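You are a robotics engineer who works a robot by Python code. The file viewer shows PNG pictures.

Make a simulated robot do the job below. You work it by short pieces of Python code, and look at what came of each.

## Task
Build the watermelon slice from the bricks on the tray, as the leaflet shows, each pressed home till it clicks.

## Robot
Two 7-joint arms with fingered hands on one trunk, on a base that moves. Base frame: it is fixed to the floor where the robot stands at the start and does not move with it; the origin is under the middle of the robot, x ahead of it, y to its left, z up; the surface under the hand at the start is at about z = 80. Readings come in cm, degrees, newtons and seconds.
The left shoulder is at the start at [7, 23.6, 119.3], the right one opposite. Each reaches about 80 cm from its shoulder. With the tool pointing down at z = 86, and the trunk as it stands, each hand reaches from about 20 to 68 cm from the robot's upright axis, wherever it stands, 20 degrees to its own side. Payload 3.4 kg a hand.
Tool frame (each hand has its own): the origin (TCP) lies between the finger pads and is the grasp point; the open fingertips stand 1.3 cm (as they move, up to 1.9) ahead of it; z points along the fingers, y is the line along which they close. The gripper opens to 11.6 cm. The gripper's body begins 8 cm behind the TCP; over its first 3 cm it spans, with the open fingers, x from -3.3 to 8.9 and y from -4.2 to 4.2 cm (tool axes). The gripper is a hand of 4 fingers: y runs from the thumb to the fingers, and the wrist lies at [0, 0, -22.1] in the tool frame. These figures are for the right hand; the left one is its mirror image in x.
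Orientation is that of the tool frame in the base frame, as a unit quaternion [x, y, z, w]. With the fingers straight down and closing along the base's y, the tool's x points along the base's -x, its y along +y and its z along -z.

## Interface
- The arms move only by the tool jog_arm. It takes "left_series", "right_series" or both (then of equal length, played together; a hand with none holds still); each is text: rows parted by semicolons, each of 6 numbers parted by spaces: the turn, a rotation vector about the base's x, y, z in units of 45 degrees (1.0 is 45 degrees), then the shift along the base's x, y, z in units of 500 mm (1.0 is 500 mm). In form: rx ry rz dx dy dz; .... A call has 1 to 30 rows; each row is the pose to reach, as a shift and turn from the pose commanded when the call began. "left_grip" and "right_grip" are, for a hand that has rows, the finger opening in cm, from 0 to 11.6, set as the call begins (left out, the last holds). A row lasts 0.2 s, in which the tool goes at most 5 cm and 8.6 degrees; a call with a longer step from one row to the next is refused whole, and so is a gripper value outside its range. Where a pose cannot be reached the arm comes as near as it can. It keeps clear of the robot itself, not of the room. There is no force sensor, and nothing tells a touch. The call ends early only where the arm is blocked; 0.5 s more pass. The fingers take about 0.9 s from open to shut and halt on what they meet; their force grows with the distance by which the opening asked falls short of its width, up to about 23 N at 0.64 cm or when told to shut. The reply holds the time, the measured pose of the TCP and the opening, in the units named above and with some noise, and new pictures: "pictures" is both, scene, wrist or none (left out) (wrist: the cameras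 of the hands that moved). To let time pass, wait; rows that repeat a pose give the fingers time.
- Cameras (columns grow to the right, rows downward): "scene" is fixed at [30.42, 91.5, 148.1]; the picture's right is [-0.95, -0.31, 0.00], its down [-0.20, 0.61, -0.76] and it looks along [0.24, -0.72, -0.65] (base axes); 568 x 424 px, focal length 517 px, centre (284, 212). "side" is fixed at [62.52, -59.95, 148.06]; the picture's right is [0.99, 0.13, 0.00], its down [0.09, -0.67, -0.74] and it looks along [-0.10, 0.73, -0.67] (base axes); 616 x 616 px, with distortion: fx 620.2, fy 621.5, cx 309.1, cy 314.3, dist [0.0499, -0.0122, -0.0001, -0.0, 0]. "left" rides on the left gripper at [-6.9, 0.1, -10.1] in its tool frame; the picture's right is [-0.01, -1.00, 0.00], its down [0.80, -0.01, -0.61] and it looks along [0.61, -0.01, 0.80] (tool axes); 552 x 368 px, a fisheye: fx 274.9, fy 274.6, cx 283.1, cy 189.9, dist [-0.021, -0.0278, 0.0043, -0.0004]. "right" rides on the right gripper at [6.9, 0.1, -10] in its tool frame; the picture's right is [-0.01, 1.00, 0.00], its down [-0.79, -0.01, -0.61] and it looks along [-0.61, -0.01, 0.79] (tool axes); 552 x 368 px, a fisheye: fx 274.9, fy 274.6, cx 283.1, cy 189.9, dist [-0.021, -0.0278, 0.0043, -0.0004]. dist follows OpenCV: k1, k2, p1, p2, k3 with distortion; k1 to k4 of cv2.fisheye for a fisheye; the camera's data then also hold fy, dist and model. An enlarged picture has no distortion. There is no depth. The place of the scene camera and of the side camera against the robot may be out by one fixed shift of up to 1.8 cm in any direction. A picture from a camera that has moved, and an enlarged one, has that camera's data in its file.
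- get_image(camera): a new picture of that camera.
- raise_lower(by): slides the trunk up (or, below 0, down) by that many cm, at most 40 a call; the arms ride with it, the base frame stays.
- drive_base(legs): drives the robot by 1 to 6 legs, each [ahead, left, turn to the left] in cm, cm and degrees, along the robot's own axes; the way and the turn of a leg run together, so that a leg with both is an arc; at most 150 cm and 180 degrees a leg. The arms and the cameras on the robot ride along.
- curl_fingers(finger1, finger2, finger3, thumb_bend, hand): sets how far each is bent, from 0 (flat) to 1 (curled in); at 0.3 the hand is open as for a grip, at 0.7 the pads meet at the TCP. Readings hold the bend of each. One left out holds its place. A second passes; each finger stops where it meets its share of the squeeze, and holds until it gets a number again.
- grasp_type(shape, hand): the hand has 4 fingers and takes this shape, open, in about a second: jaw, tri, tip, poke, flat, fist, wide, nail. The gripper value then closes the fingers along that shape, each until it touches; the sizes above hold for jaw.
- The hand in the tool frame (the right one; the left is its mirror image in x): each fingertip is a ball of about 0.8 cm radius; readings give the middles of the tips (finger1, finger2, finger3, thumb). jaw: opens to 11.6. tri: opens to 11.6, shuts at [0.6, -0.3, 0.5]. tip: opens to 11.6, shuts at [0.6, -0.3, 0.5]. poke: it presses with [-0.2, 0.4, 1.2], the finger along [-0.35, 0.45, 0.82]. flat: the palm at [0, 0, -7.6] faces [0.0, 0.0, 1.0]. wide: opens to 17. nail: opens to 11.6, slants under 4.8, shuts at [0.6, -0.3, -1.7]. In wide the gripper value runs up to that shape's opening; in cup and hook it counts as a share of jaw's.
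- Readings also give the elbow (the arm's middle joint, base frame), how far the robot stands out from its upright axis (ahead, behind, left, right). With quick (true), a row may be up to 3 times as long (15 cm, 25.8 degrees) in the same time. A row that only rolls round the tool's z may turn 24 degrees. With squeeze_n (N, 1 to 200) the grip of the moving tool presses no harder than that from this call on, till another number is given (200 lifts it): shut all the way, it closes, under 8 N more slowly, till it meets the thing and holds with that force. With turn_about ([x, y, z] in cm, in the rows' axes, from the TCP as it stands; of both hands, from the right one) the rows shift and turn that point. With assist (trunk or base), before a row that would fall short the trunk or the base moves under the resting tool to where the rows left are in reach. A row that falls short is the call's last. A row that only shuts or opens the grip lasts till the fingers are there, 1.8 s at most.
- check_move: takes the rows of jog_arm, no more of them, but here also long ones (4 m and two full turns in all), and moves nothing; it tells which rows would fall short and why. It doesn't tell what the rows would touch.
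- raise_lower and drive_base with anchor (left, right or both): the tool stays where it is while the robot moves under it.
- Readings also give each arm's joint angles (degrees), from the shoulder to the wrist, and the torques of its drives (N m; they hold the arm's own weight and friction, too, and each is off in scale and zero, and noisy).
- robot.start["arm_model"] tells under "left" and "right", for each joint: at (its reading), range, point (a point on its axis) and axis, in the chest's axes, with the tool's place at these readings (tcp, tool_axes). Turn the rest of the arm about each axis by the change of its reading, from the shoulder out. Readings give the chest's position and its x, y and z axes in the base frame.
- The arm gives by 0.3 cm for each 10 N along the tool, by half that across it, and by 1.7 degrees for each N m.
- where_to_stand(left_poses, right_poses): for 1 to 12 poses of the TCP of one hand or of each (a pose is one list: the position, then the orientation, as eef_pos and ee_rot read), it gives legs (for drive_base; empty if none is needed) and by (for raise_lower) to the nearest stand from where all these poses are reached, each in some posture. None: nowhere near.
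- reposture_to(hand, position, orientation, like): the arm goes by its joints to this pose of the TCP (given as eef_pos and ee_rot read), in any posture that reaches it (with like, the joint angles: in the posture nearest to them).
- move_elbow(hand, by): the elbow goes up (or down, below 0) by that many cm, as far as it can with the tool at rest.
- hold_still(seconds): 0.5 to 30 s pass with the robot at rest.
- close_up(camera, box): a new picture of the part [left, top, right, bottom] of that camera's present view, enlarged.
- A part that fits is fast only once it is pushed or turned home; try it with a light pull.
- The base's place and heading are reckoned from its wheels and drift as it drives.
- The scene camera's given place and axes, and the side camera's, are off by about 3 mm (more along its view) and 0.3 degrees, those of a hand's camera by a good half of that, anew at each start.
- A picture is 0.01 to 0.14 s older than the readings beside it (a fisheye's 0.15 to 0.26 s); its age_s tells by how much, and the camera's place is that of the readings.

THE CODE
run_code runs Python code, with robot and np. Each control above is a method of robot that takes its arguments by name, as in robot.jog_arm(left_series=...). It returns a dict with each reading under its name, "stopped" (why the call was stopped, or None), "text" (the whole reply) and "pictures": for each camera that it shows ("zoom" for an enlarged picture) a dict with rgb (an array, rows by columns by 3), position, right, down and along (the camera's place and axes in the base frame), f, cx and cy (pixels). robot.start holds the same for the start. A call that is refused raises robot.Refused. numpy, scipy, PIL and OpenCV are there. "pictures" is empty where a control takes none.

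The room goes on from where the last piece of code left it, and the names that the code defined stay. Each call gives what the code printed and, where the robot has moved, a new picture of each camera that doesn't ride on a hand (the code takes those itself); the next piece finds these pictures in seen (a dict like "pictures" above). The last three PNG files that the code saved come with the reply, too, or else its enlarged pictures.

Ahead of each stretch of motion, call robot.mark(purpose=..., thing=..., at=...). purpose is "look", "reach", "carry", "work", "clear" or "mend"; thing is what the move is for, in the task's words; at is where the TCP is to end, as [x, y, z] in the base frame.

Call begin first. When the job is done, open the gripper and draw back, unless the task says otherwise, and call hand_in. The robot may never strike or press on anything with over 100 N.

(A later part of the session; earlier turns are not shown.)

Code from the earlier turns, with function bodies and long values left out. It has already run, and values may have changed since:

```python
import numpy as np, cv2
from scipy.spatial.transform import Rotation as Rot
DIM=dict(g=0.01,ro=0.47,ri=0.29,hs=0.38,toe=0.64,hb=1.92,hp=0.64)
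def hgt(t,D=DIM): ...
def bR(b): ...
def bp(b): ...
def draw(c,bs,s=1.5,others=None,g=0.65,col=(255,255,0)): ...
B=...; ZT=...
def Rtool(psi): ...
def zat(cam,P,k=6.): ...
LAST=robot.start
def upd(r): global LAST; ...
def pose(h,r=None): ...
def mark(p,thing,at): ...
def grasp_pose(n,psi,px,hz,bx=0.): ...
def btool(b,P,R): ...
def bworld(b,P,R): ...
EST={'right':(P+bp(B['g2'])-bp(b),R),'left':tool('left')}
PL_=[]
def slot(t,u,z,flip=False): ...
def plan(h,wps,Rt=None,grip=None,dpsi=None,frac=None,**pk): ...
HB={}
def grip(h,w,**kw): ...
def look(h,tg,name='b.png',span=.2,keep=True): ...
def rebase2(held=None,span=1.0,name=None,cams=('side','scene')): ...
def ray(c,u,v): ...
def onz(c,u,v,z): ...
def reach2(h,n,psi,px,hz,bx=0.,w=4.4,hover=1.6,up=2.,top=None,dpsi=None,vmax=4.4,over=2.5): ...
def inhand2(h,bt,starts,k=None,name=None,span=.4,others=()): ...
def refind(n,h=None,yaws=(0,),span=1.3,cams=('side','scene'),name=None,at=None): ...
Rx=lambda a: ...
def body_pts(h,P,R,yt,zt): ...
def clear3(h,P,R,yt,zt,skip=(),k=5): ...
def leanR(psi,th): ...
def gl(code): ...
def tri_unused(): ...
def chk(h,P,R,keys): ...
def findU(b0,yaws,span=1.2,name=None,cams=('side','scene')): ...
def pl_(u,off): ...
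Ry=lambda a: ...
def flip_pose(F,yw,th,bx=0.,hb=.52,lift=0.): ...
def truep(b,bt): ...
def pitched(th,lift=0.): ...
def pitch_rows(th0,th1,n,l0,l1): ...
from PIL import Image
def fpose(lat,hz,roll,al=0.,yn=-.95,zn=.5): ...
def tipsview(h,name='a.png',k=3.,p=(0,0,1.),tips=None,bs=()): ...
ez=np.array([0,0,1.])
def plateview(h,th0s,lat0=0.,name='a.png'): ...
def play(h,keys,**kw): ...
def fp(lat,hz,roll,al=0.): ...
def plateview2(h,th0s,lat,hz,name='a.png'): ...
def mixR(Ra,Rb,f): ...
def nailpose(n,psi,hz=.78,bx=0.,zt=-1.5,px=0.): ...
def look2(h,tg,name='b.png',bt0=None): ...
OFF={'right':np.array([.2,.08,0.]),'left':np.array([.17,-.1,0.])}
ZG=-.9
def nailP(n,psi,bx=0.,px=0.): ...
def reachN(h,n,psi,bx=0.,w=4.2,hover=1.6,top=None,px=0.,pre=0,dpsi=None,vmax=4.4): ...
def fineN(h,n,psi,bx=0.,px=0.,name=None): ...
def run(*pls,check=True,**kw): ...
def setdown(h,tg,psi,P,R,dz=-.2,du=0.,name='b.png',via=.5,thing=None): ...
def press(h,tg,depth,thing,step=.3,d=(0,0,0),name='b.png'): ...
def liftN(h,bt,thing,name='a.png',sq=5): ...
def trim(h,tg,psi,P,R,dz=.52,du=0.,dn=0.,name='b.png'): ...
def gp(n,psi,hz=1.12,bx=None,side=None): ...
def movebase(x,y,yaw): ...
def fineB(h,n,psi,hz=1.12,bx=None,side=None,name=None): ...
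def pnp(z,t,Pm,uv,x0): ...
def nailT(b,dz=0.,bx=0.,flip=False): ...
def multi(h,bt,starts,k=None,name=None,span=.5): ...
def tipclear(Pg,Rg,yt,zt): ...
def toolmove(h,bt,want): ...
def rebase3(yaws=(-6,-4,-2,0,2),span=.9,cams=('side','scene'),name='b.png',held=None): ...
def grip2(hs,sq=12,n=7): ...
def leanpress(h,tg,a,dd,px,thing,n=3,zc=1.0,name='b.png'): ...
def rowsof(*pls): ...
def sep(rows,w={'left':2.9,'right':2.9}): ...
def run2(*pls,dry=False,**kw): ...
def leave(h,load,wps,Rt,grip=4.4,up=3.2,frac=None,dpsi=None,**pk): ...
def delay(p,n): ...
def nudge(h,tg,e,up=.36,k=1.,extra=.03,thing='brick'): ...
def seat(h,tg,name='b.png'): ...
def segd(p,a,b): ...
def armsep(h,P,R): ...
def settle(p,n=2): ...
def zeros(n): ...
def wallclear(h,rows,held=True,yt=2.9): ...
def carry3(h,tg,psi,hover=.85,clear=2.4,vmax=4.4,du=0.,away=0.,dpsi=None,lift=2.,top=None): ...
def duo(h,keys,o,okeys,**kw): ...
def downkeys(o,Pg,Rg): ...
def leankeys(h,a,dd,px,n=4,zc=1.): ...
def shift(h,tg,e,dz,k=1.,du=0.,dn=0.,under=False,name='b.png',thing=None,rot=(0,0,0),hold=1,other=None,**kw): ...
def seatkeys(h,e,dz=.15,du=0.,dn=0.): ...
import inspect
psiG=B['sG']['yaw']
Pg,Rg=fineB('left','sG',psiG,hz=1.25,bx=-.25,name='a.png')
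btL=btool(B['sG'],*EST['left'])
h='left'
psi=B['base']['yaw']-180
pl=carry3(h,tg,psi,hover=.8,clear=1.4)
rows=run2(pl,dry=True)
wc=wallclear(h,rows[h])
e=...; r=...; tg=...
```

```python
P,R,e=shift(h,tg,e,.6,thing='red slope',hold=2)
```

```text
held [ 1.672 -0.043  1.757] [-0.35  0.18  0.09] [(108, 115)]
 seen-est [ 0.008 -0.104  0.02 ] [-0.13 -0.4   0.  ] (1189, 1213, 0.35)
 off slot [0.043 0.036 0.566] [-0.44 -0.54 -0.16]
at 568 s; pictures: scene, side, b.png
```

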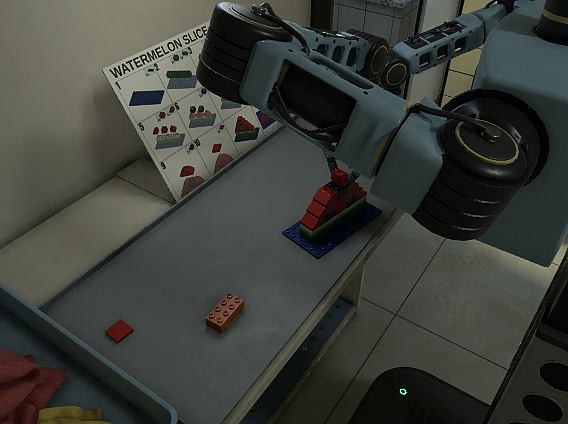

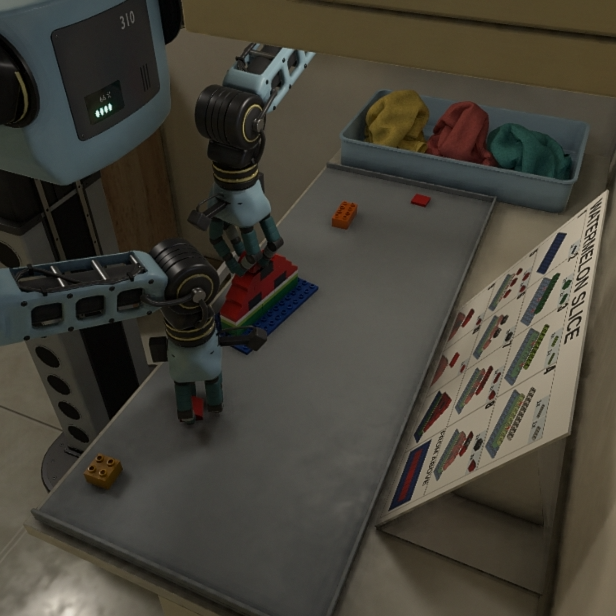

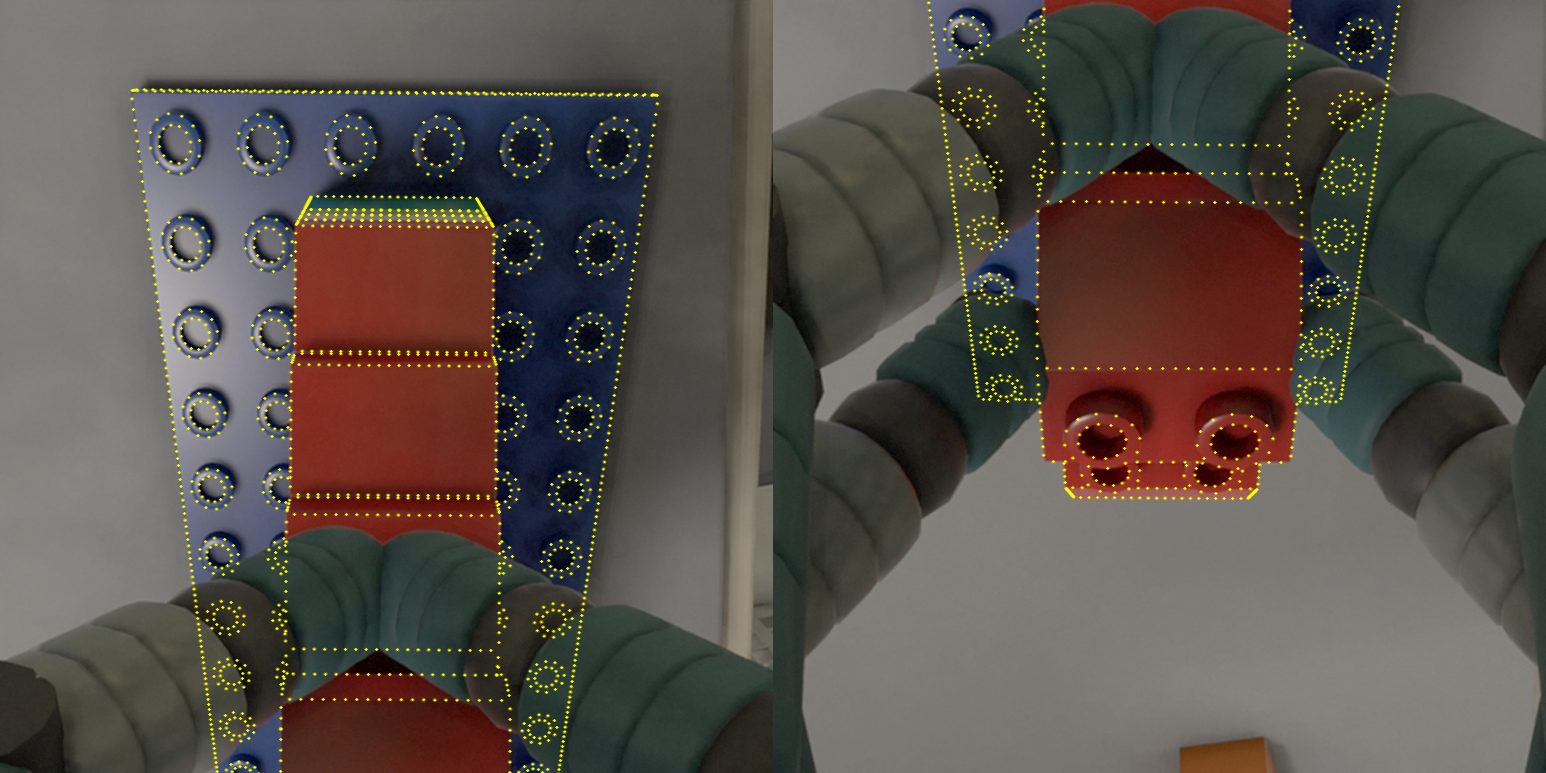

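```python
keys=seatkeys(h,e); mark('work','seat the red slope',keys[-1][0]); play(h,keys); P,R,e=look2(h,tg)
```

```text
seen-est [ 0.022 -0.045  0.137] [-0.16 -0.37  0.03] (1184, 1207, 0.35)
 off slot [ 0.031 -0.022  0.384] [-0.45 -0.19 -0.27] [(113, 116)] load 0.21 read-seen [ 0.2  -0.11 -0.13]
at 571 s; pictures: scene, side, b.png
```

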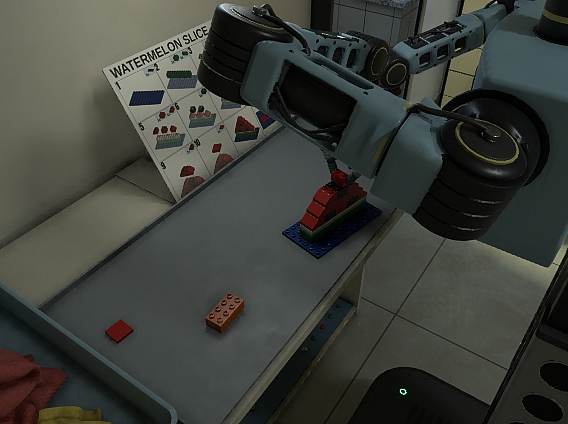

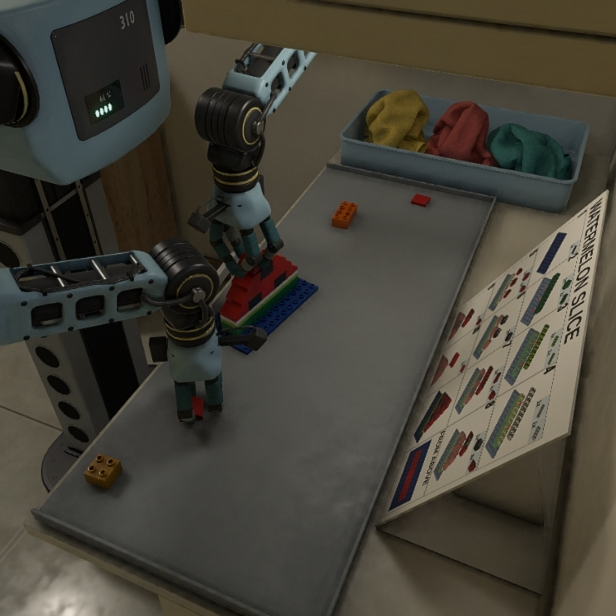

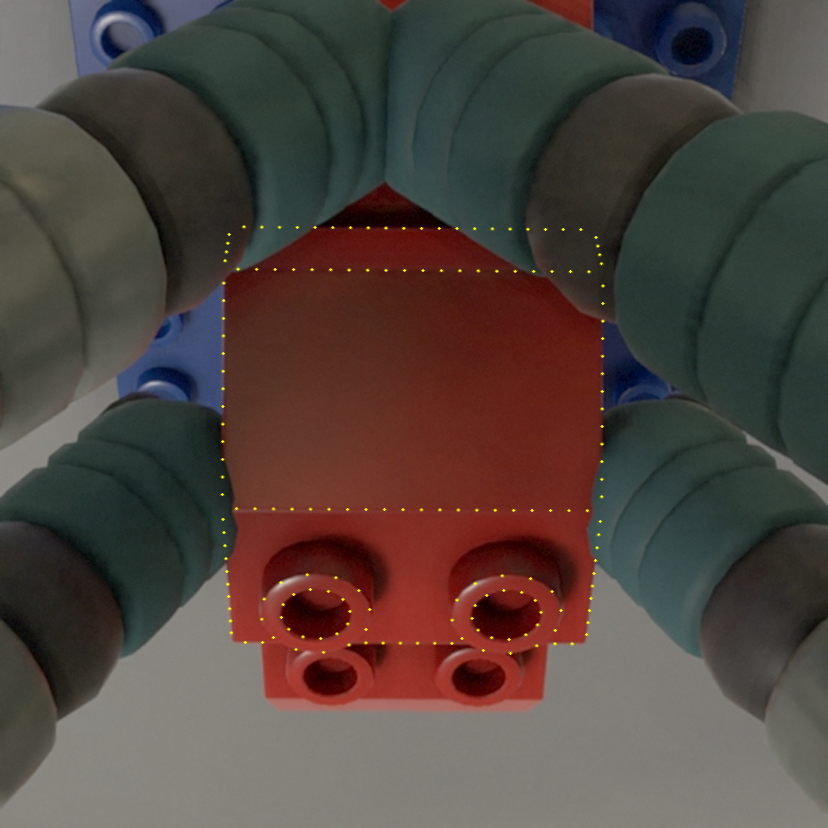

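```python
P,R,e=leanpress(h,tg,-3.5,1.05,1.9,'red slope',n=4)
z=zat('scene',bp(tg)+[0,0,0],6); Image.fromarray(np.clip(z['rgb']*1.8,0,255).astype(np.uint8)).resize((1136,int(1136*z['rgb'].shape[0]/z['rgb'].shape[1]))).save('a.png')
```

```text
[[-1.91, 0.74, 0.35], [1.9, 2.08, 0.3], [1.94, -2.01, 0.4], [-1.81, -0.32, 0.42]] [5.54, -0.64, 1.4, -0.07, 0.34, 0.79, 0.05]
 seen-est [ 0.097 -0.069  0.068] [-0.32 -0.12  0.14] (1163, 1181, 0.37)
 off slot [-0.022 -0.007  0.066] [ 0.21  1.57 -0.  ] [(117, 131)] load 0.70 read-seen [ 0.12 -0.08 -0.06]
at 575 s; pictures: scene, side, b.png, a.png
```

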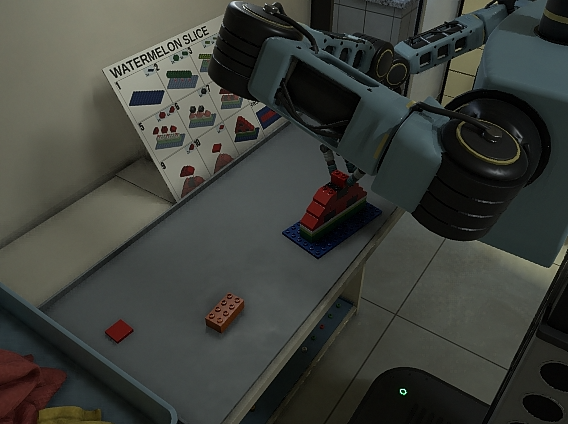

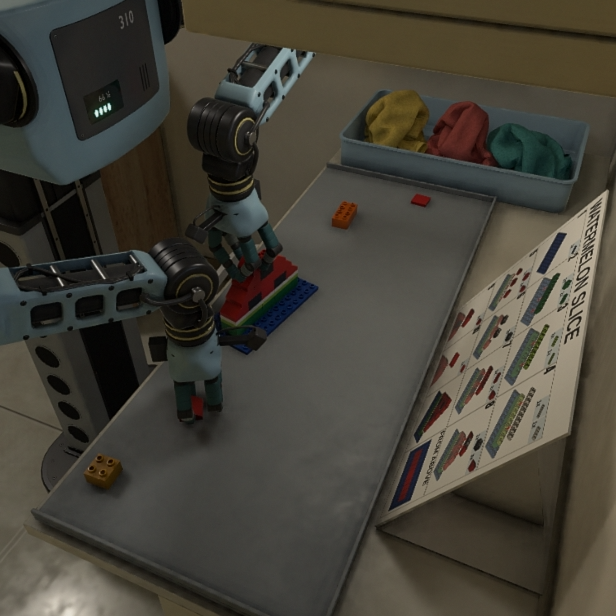

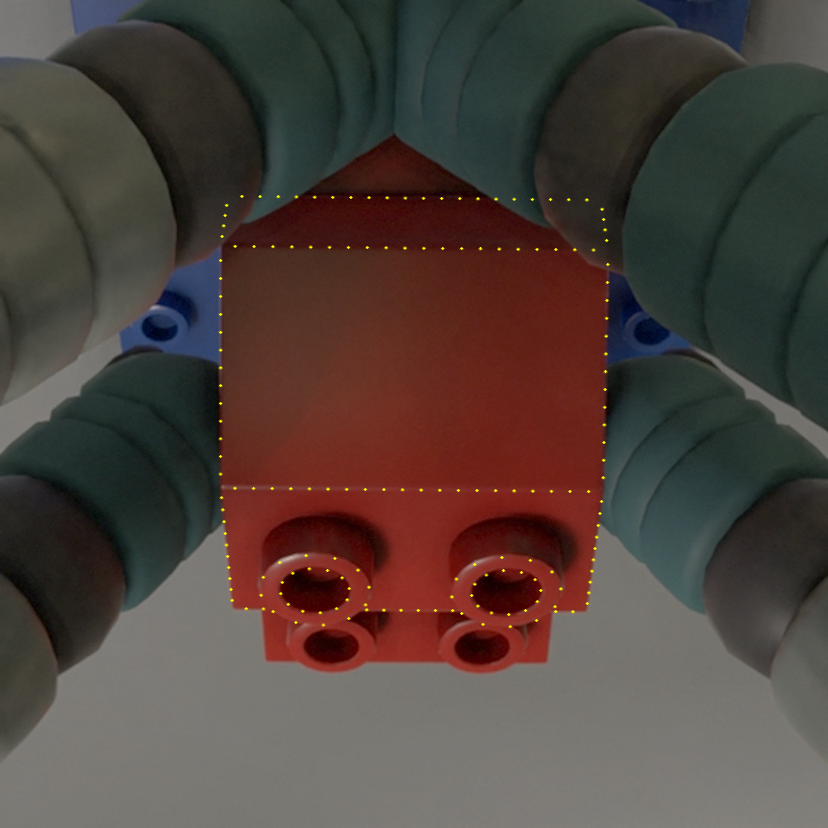

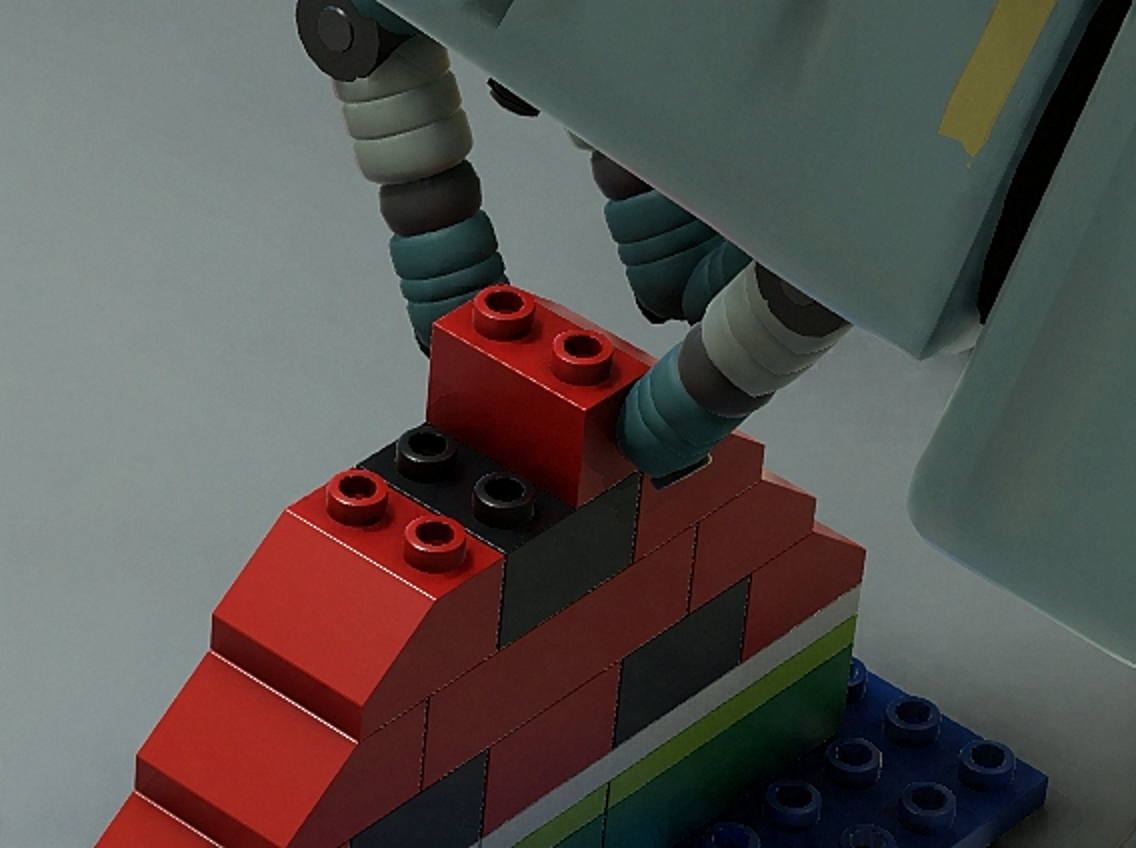

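```python
print(DIM,ZG,ZT,hgt('tile',DIM))
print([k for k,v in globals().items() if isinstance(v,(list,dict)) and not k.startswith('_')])
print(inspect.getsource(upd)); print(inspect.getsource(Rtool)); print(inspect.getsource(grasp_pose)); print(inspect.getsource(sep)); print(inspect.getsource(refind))
for c,k,nm in(('side',5,'a.png'),('scene',4,'b.png')):
    z=zat(c,bp(B['ti']),k); Image.fromarray(draw(z,[B['ti']],1.5)).save(nm)
```

```text
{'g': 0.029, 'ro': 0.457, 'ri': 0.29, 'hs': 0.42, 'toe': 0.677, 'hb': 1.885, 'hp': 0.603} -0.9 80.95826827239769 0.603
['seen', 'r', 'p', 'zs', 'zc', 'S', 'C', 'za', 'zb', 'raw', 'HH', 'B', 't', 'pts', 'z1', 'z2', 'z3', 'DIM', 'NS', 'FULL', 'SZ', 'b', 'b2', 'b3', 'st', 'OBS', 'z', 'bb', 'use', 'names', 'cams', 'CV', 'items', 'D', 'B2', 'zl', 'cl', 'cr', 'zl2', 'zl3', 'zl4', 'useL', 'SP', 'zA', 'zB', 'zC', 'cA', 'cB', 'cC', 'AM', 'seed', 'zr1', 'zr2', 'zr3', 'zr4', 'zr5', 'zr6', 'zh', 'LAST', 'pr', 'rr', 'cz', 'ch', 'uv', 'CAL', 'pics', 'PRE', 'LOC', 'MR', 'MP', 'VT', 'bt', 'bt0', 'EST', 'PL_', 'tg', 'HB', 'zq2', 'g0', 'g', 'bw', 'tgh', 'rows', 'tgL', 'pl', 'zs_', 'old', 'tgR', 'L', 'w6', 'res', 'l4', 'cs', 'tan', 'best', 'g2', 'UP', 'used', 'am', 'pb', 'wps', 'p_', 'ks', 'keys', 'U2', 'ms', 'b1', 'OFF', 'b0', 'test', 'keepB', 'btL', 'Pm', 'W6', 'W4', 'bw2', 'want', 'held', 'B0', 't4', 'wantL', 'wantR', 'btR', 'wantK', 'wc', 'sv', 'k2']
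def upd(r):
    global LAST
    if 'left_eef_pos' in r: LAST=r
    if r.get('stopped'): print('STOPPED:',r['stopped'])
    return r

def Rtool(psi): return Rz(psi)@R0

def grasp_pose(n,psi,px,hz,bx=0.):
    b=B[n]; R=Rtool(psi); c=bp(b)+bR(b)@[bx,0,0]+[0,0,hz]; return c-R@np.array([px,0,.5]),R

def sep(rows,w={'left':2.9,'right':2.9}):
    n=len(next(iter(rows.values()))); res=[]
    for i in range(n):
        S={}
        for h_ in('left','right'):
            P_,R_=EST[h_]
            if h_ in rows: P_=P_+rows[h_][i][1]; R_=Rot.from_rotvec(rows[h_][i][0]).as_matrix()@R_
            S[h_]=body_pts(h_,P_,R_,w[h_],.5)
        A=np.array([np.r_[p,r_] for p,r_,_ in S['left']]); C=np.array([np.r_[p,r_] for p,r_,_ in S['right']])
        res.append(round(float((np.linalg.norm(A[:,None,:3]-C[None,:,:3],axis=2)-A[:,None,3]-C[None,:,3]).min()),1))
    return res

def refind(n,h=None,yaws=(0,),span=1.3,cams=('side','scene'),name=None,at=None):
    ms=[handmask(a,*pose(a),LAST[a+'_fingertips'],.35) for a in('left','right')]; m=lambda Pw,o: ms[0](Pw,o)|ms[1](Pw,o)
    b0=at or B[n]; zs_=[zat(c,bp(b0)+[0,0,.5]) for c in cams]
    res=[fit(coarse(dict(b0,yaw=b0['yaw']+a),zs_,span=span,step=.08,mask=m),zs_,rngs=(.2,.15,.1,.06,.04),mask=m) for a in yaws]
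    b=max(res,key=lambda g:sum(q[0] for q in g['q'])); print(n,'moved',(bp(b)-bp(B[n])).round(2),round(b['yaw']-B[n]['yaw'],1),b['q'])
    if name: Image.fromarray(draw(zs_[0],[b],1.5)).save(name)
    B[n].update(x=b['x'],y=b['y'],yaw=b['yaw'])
at 577 s; pictures: a.png, b.png
```

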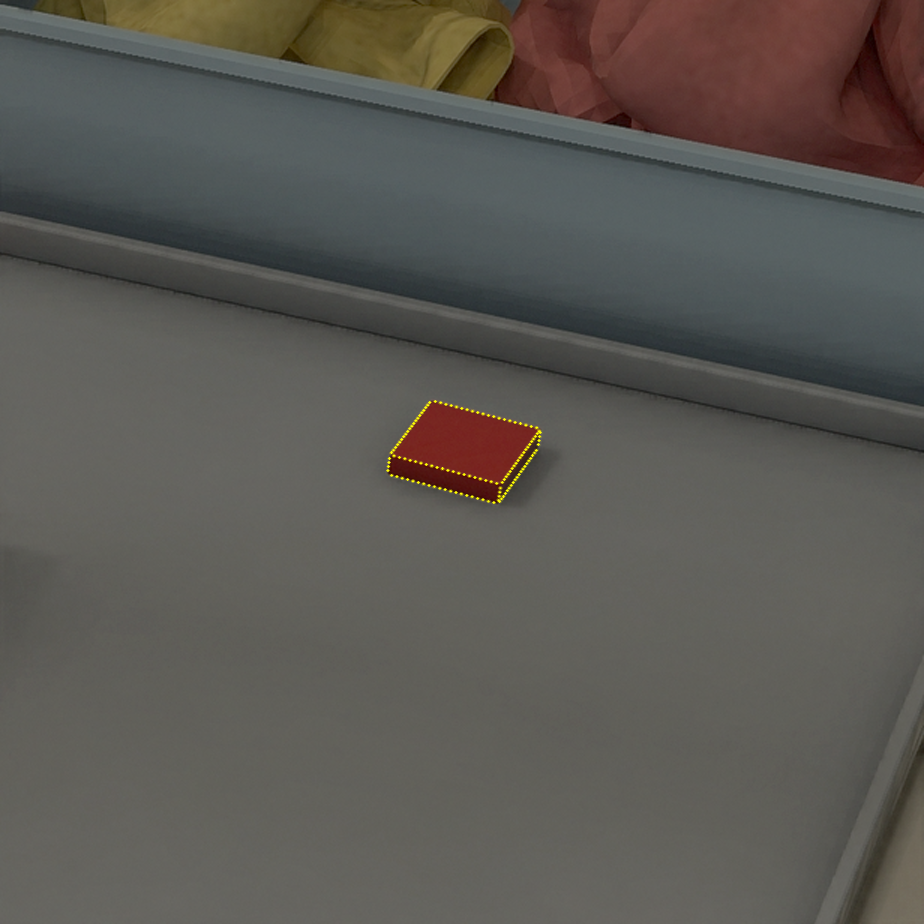

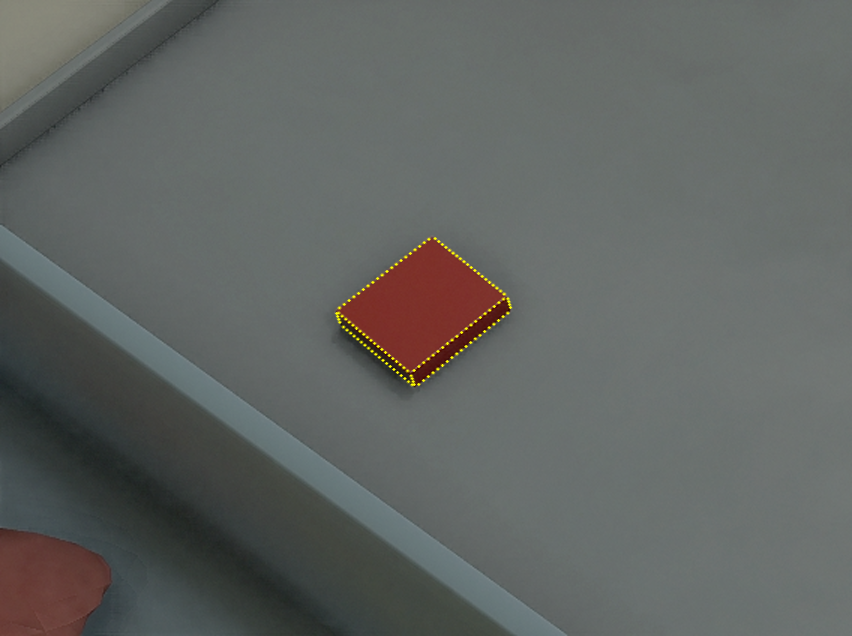

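```python
print(LAST['text'][:3000])
psiT=B['ti']['yaw']-90
Pg,Rg=nailP('ti',psiT,0,1.9); print(Pg,Rg)
print(robot.where_to_stand(left_poses=[list(Pg)+list(Rot.from_matrix(Rg).as_quat())])['text'])
```

```text
time_s: 572.0
left_eef_pos: [44.04, 11.29, 91.91]
left_ee_rot: [0.855, 0.518, 0.031, -0.021]
left_gripper_width: 0.68
left_shape: jaw
left_bend: [0.7, 0.61, 0.62, 0.7]
left_fingertips: [[-1.91, 0.74, 0.35], [1.9, 2.08, 0.3], [1.94, -2.01, 0.4], [-1.81, -0.32, 0.42]]
left_joint angles: [103.3, 0.7, -109.3, 102.5, 99.5, -72.9, 86.2]
left_joint torques: [5.54, -0.64, 1.4, -0.07, 0.34, 0.79, 0.05]
left_elbow: [52.33, 37.18, 124.54]
right_eef_pos: [41.84, -7.65, 82.59]
right_ee_rot: [0.992, 0.123, 0.0, -0.001]
right_gripper_width: 0.82
right_shape: jaw
right_bend: [0.71, 0.61, 0.61, 0.72]
right_fingertips: [[1.87, 0.62, 0.34], [-1.91, 2.1, 0.48], [-1.92, -2.14, 0.41], [1.87, -0.45, 0.34]]
right_joint angles: [59.5, 68.3, -85.2, 123.5, 67.3, -76.8, 117.2]
right_joint torques: [4.93, 1.99, 2.51, 2.26, -0.11, 0.29, 0.08]
right_elbow: [18.0, -24.92, 112.81]
left joints allow a turn about the tool's z of: [260.0, -90.0]
trunk travel left (down, up): [-69.7, 24.3]
robot x, y, heading: [13.43, 26.19, -15.9]
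stands out: [45.1, 26.3, 29.6, 54.6]
chest position: [13.84, 26.07, 119.17]
chest axes: [[0.961, -0.2764, -0.0011], [0.2764, 0.961, 0.0011], [0.0007, -0.0014, 1.0]]
[70.649 49.051 80.058] [[ 0.346  0.938  0.   ]
 [ 0.938 -0.346  0.   ]
 [ 0.     0.    -1.   ]]
legs: []
by: 0.0
at 580 s; pictures: scene, side
```

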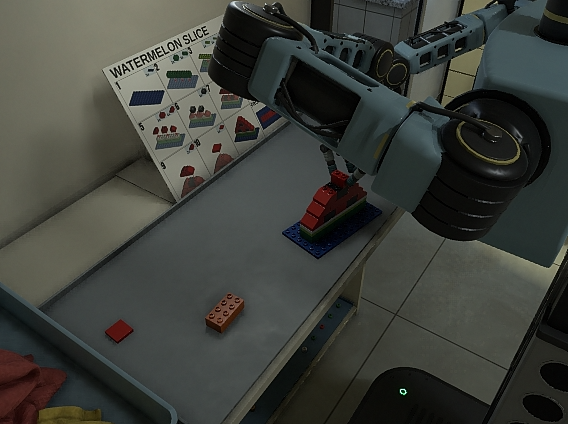

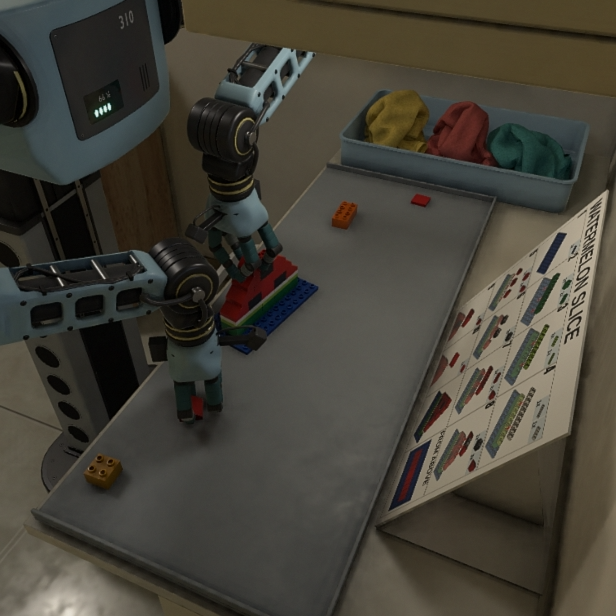

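```python
PL_.append(dict(tg)); B.pop('sG')
Pc,Rc=EST['left']; mark('clear','red slope',Pc+ez*.65)
play('left',[(Pc+ez*.35,Rc),(Pc+ez*.65,Rc)])
r=upd(robot.grasp_type(shape='nail',hand='left')); print(r['left_fingertips'],r['left_gripper_width'],r['time_s'])
rebase2(span=.4)
Pg,Rg=nailP('ti',psiT,0,1.9); Pc,Rc=EST['left']
pl=settle(plan('left',[Pc+ez*3.6,np.r_[Pg[:2]-bR(B['base'])[:2,0]*9,Pc[2]+1.5],Pg+ez*5,Pg+ez*1.6],Rg,grip=4.2,frac=[0,.8,1,1],vmax=4.6,rnd=2.),2)
h='right'; psi=B['base']['yaw']-180; tg=slot('slope',1.6,9.6,False)
pr=delay(carry3(h,tg,psi,hover=.8,du=.35,away=1.0,clear=2.2),2)
rows=run2(pl,pr,dry=True); print(wallclear(h,rows[h])); print(wallclear('left',rows['left'],held=False))
for (w,d),(w2,d2) in zip(rows['left'],rows['right']): print((EST['left'][0]+d).round(1),np.degrees(w).round(1),(EST['right'][0]+d2).round(1),np.degrees(w2).round(1))
```

```text
[[-1.88, 6.17, 0.6], [1.88, 6.09, 0.58], [1.93, -6.14, 0.55], [-1.9, -6.04, 0.75]] 11.48 581.1
 plate moved [-0.001  0.003  0.   ] -0.0 [(693, 933), (1100, 1146)]
16 rows, sep [5.2, 7.8, 11.7, 16.4, 19.5, 21.7, 21.2, 21.0, 21.2, 21.3, 21.5, 22.2, 23.1, 23.5, 23.5, 23.5] every row is in reach
left fingertips at the last pose, as now bent (base frame): [[76.3, 44.9, 81.1], [77.7, 48.4, 81.1], [65.3, 53.0, 81.1], [64.0, 49.5, 81.2]]
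right fingertips at the last pose, as now bent (base frame): [[48.8, 19.1, 92.7], [48.3, 15.0, 92.6], [44.6, 17.0, 92.7], [47.8, 19.6, 92.8]]
[9.0, 9.0, 9.0, 9.0, 9.0, 9.0, 9.0, 7.35, 4.35, 2.01, 0.7, 0.69, 0.4, 0.41, 0.41, 0.41]
[0.52, 1.2, 1.18, 2.75, 4.96, 7.42, 9.0, 9.0, 9.0, 9.0, 9.0, 9.0, 9.0, 9.0, 9.0, 9.0]
[44.  11.5 94.3] [-0.  0.  0.] [41.5 -7.9 82.6] [0. 0. 0.]
[45.9 14.1 95.3] [-0.3  0.1  0.5] [41.5 -7.9 82.6] [0. 0. 0.]
[48.6 17.6 95.1] [-0.6  0.2  1.2] [41.5 -7.9 84.8] [-0.   0.   0.4]
[51.3 21.1 94.8] [-0.9  0.3  1.9] [41.5 -7.9 88.7] [-0.   0.   1.1]
[54.  24.7 94.6] [-1.3  0.4  2.7] [41.5 -7.9 92.6] [-0.   0.   1.9]
[56.7 28.2 94.3] [-1.6  0.6  3.4] [41.9 -6.5 95.2] [-0.   0.   4.7]
[59.4 31.8 94.1] [-2.   0.7  4.1] [42.7 -2.7 95.2] [-0.   0.  11.2]
[62.1 35.3 93.8] [-2.3  0.8  4.8] [43.6  1.1 95.2] [-0.1  0.  17.7]
[64.8 38.8 93.6] [-2.7  0.9  5.5] [44.5  4.9 95.2] [-0.1  0.  24.3]
[67.  42.1 92.3] [-3.   1.   6.1] [45.4  8.8 95.2] [-0.1  0.  30.9]
[68.6 45.  89.3] [-3.2  1.1  6.7] [46.3 12.6 95.2] [-0.2  0.  37.5]
[70.1 47.9 86.2] [-3.5  1.2  7.2] [47.1 16.4 95.2] [-0.2  0.  44. ]
[70.6 49.1 83. ] [-3.6  1.2  7.4] [47.3 17.9 94. ] [-0.2  0.  47.4]
[70.6 49.1 81.7] [-3.6  1.2  7.4] [47.1 17.6 93. ] [-0.2  0.  47.5]
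[70.6 49.1 81.7] [-3.6  1.2  7.4] [47.1 17.6 93. ] [-0.2  0.  47.5]
[70.6 49.1 81.7] [-3.6  1.2  7.4] [47.1 17.6 93. ] [-0.2  0.  47.5]
at 583 s; pictures: scene, side, 1702_zoom.png, 1703_zoom.png
```

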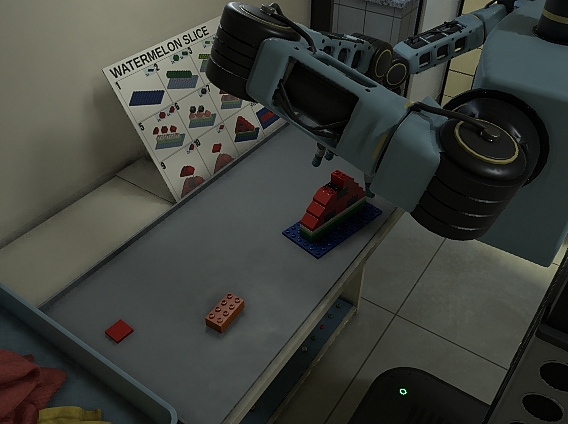

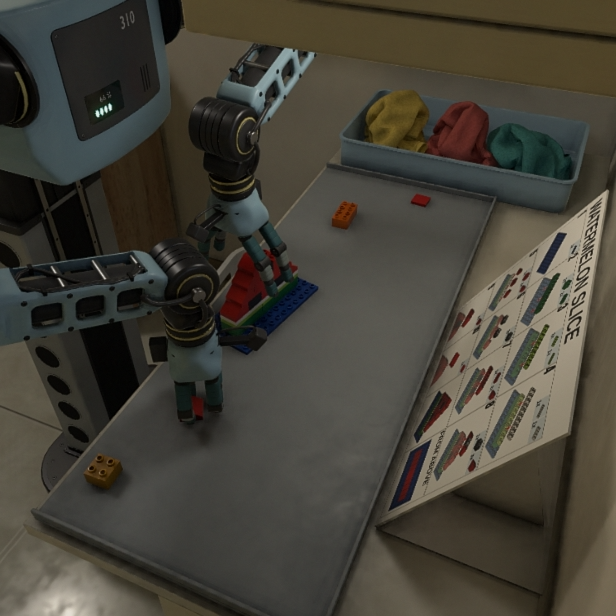

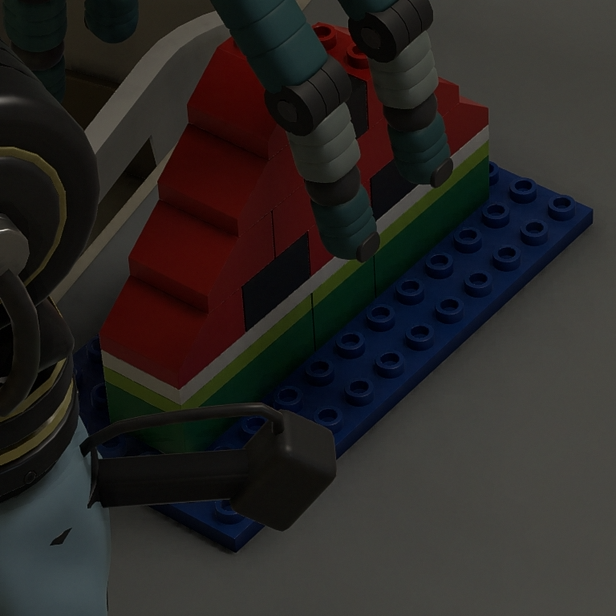

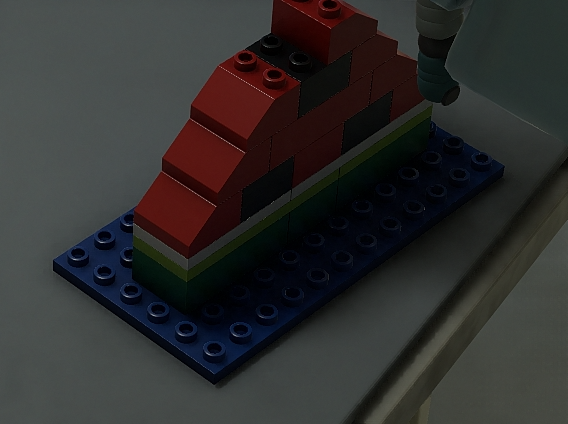

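```python
pr=delay(carry3(h,tg,psi,hover=.8,du=.35,away=1.25,clear=2.4),2)
rows=run2(pl,pr,dry=True); wc=wallclear(h,rows[h]); print(wc)
assert min(wc)>.3
mark('carry','red slope',pr['end'][0]); r=run2(pl,pr); print(r['left_fingertips'],r['left_elbow'])
rebase2(span=.4,held=bworld(HB[h],*EST[h]))
tg=slot('slope',1.6,9.6,False); P,R,e=look(h,tg); OFF[h]=pose(h)[0]-P
Pg,Rg=fineN('left','ti',psiT,0,1.9,name='a.png'); print(Pg,EST['left'][0])
```

```text
16 rows, sep [5.2, 7.8, 11.7, 16.5, 19.5, 21.7, 21.1, 20.9, 20.9, 21.1, 21.2, 21.9, 23.0, 23.5, 23.5, 23.5] every row is in reach
left fingertips at the last pose, as now bent (base frame): [[76.3, 44.9, 81.1], [77.7, 48.4, 81.1], [65.3, 53.0, 81.1], [64.0, 49.5, 81.2]]
right fingertips at the last pose, as now bent (base frame): [[48.8, 19.1, 92.7], [48.3, 15.0, 92.6], [44.6, 17.0, 92.7], [47.8, 19.6, 92.8]]
[9.0, 9.0, 9.0, 9.0, 9.0, 9.0, 9.0, 7.32, 4.35, 2.03, 0.9, 0.89, 0.69, 0.41, 0.41, 0.41]
left 16 rows t=589.3 sep 5.2 read-est [ 0.26 -0.13 -0.1 ] [0.   0.   0.03] w 4.13
right 16 rows t=589.3 sep 5.2 read-est [ 0.29  0.25 -0.08] [ 0.01  0.33 -0.12] w 0.82
[[-1.91, 2.69, -1.67], [1.93, 2.72, -1.57], [1.94, -2.7, -1.48], [-1.84, -2.61, -1.52]] [48.6, 64.24, 118.74]
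 plate moved [-0.007 -0.009  0.   ] 0.02 [(1074, 1132), (191, 1146)]
 held [-1.711  0.017  1.66 ] [ 0.21 -0.63 -0.42] [(122, 125)]
 seen-est [-0.036  0.139 -0.078] [ 0.26  0.07 -0.09] (1123, 1139, 0.37)
 off slot [0.482 0.104 0.737] [ 0.27  0.57 -0.13]
 held [1.949 0.052 0.72 ] [-0.08  0.29  0.19] [(108, 108)]
 true-est [-0.06 -0.03  0.03] [-0.24  0.17  0.19] read [ 0.26 -0.13 -0.1 ]
[70.649 49.051 80.058] [70.592 49.023 81.688]
at 594 s; pictures: scene, side, b.png, a.png
```

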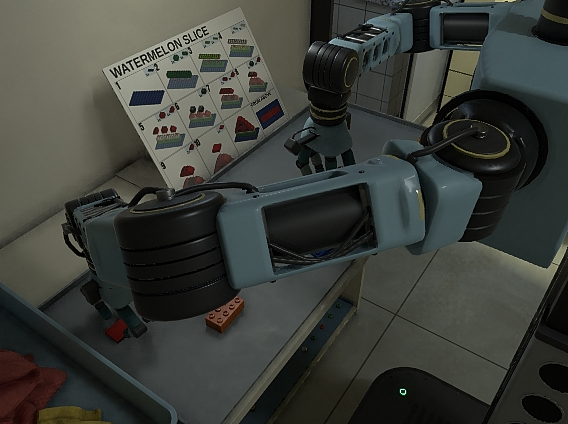

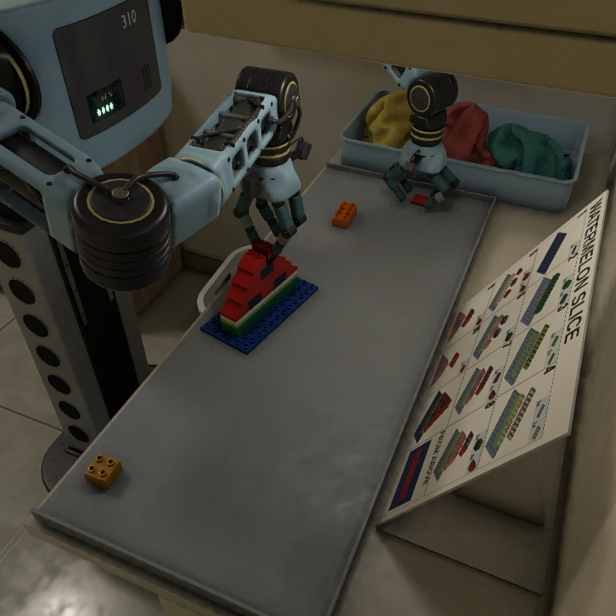

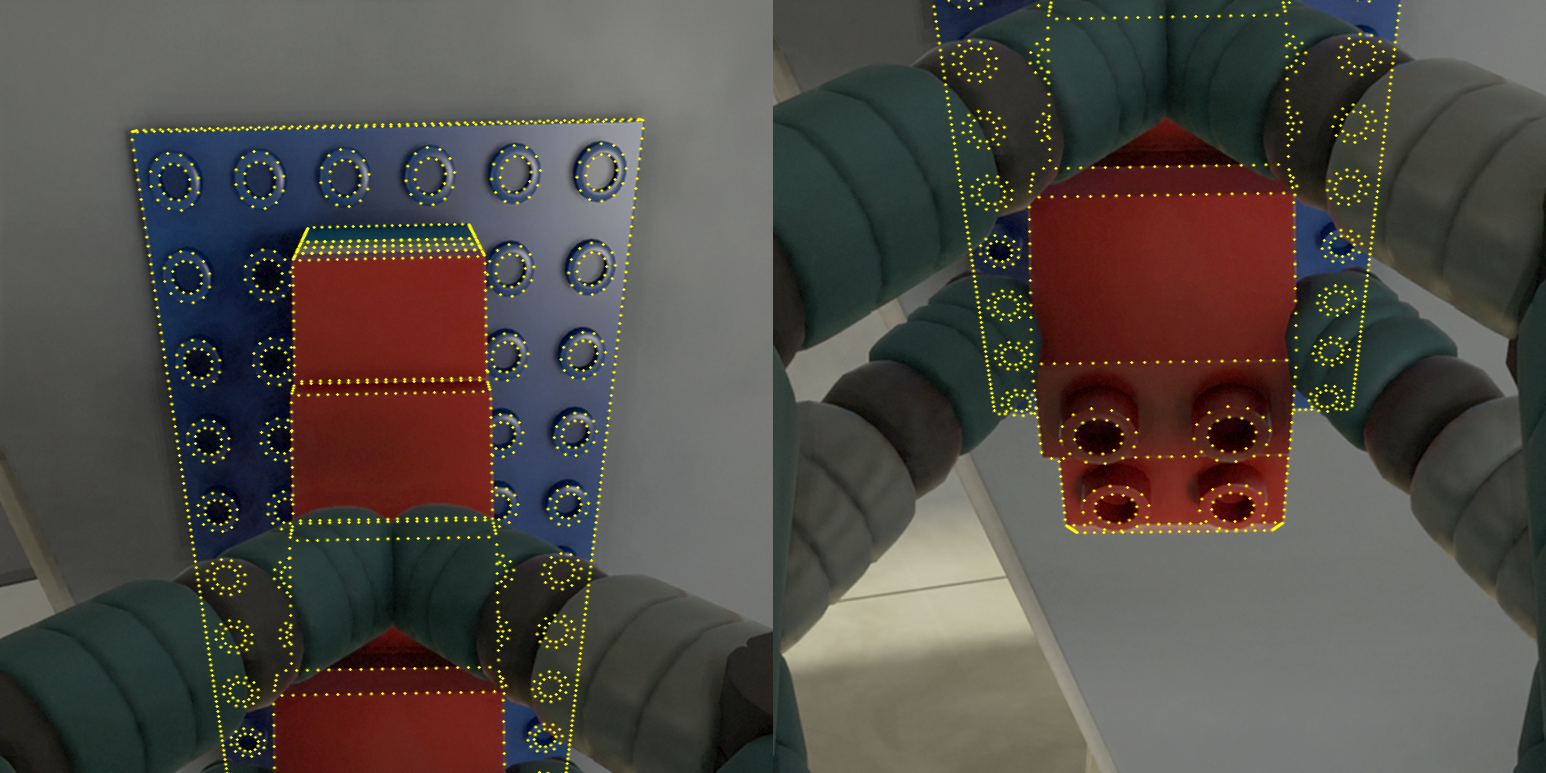

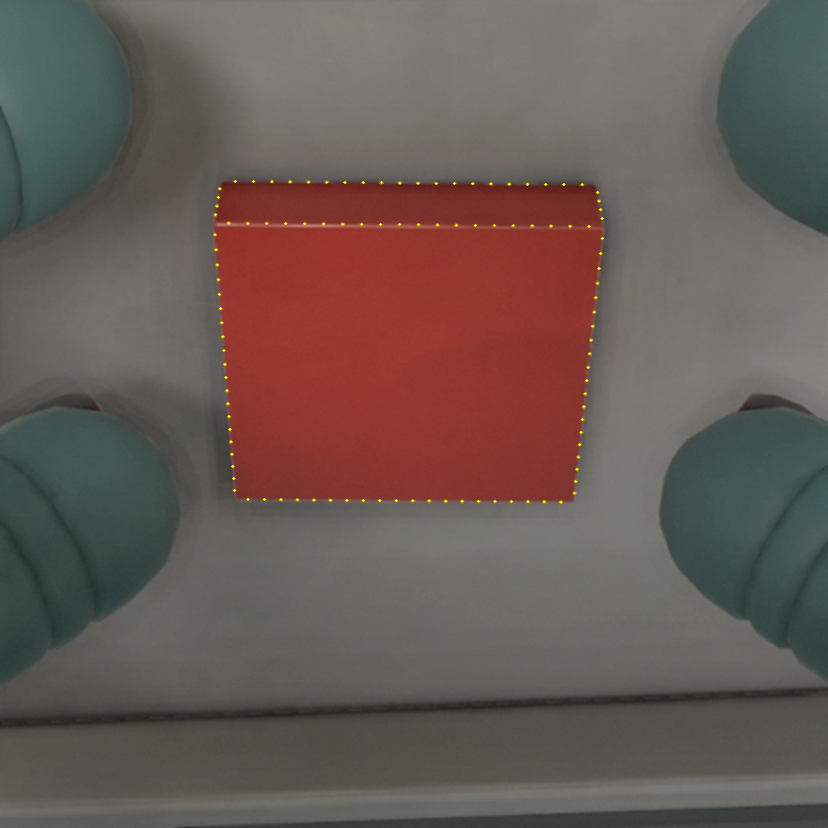

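```python
P,R,e=shift(h,tg,e,.6,k=1.,du=.05,thing='red slope',hold=2)
```

```text
held [-1.707  0.018  1.653] [ 0.27 -0.58 -0.39] [(119, 124)]
 seen-est [ 0.023  0.084 -0.002] [ 0.26  0.07 -0.07] (1161, 1169, 0.35)
 off slot [ 0.033 -0.079  0.684] [ 0.33  0.53 -0.15]
at 595 s; pictures: scene, side, b.png
```

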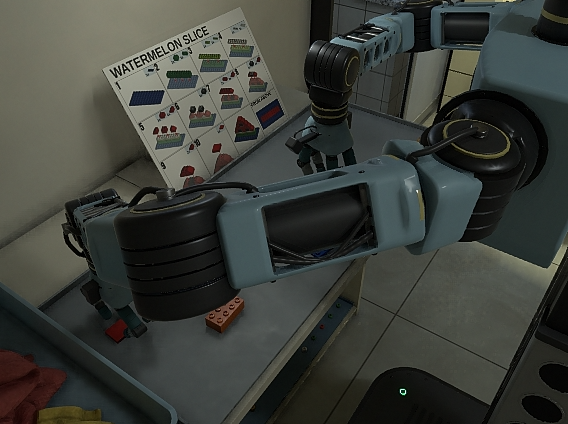

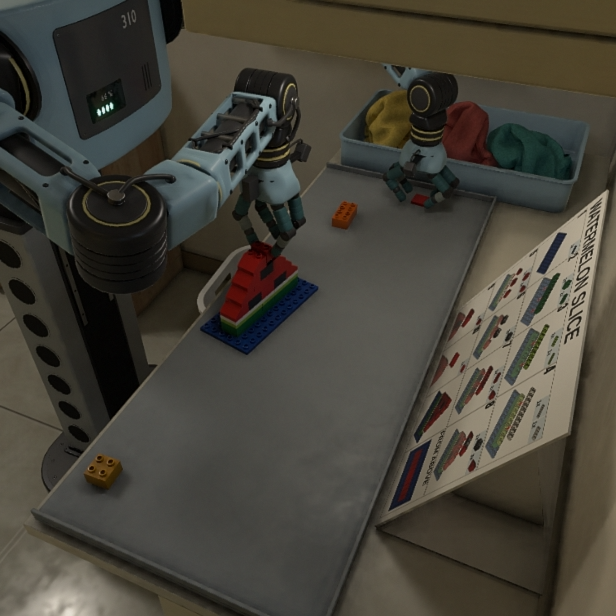

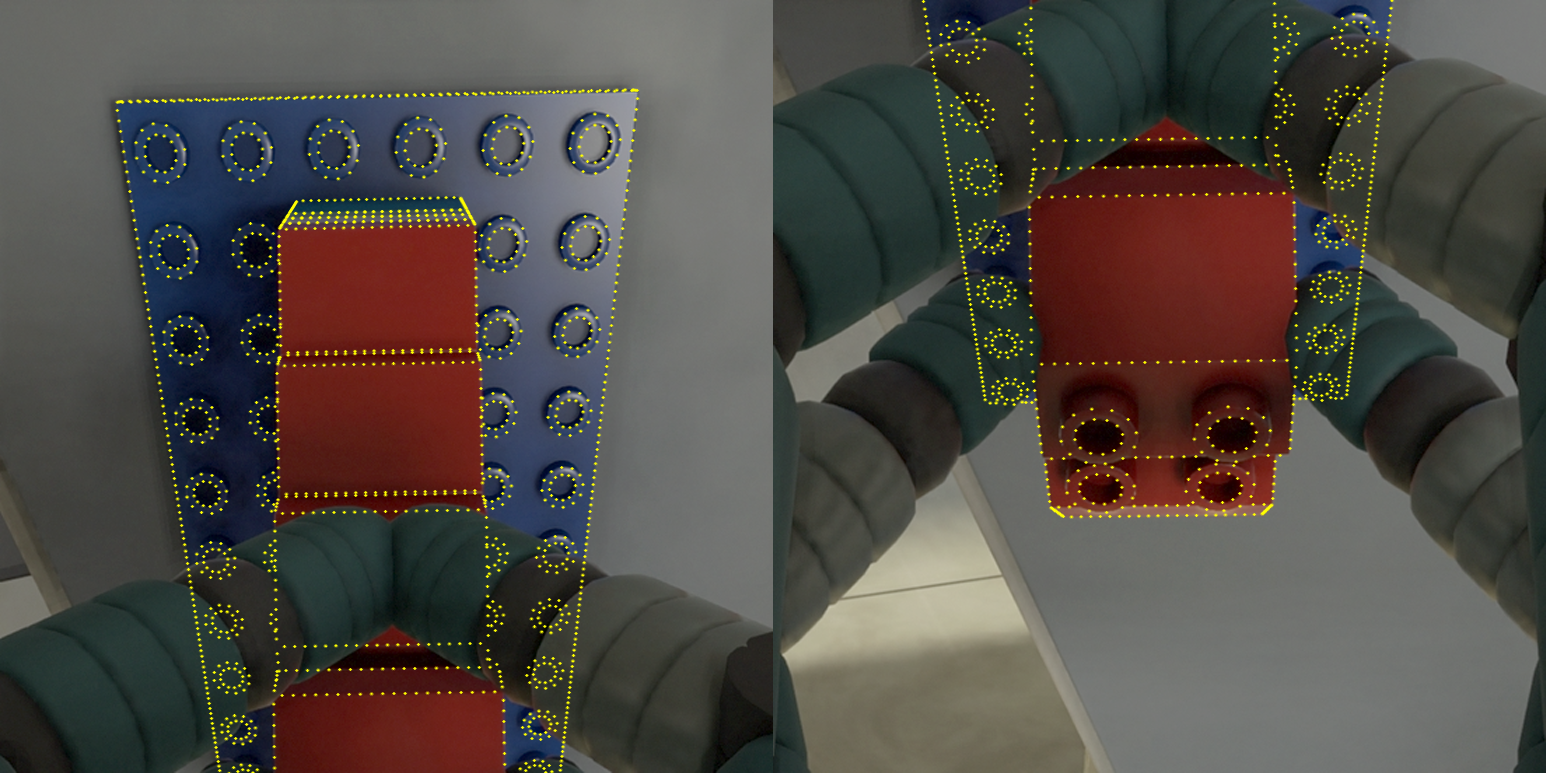

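```python
keys=seatkeys(h,e,du=.01); mark('work','seat the red slope',keys[-1][0]); play(h,keys); P,R,e=look2(h,tg)
```

```text
seen-est [-0.021 -0.003  0.054] [ 0.24  0.1  -0.05] (1147, 1161, 0.32)
 off slot [0.019 0.001 0.358] [ 0.12 -0.98 -0.01] [(120, 127)] load 0.17 read-seen [ 0.3   0.05 -0.06]
at 598 s; pictures: scene, side, b.png
```

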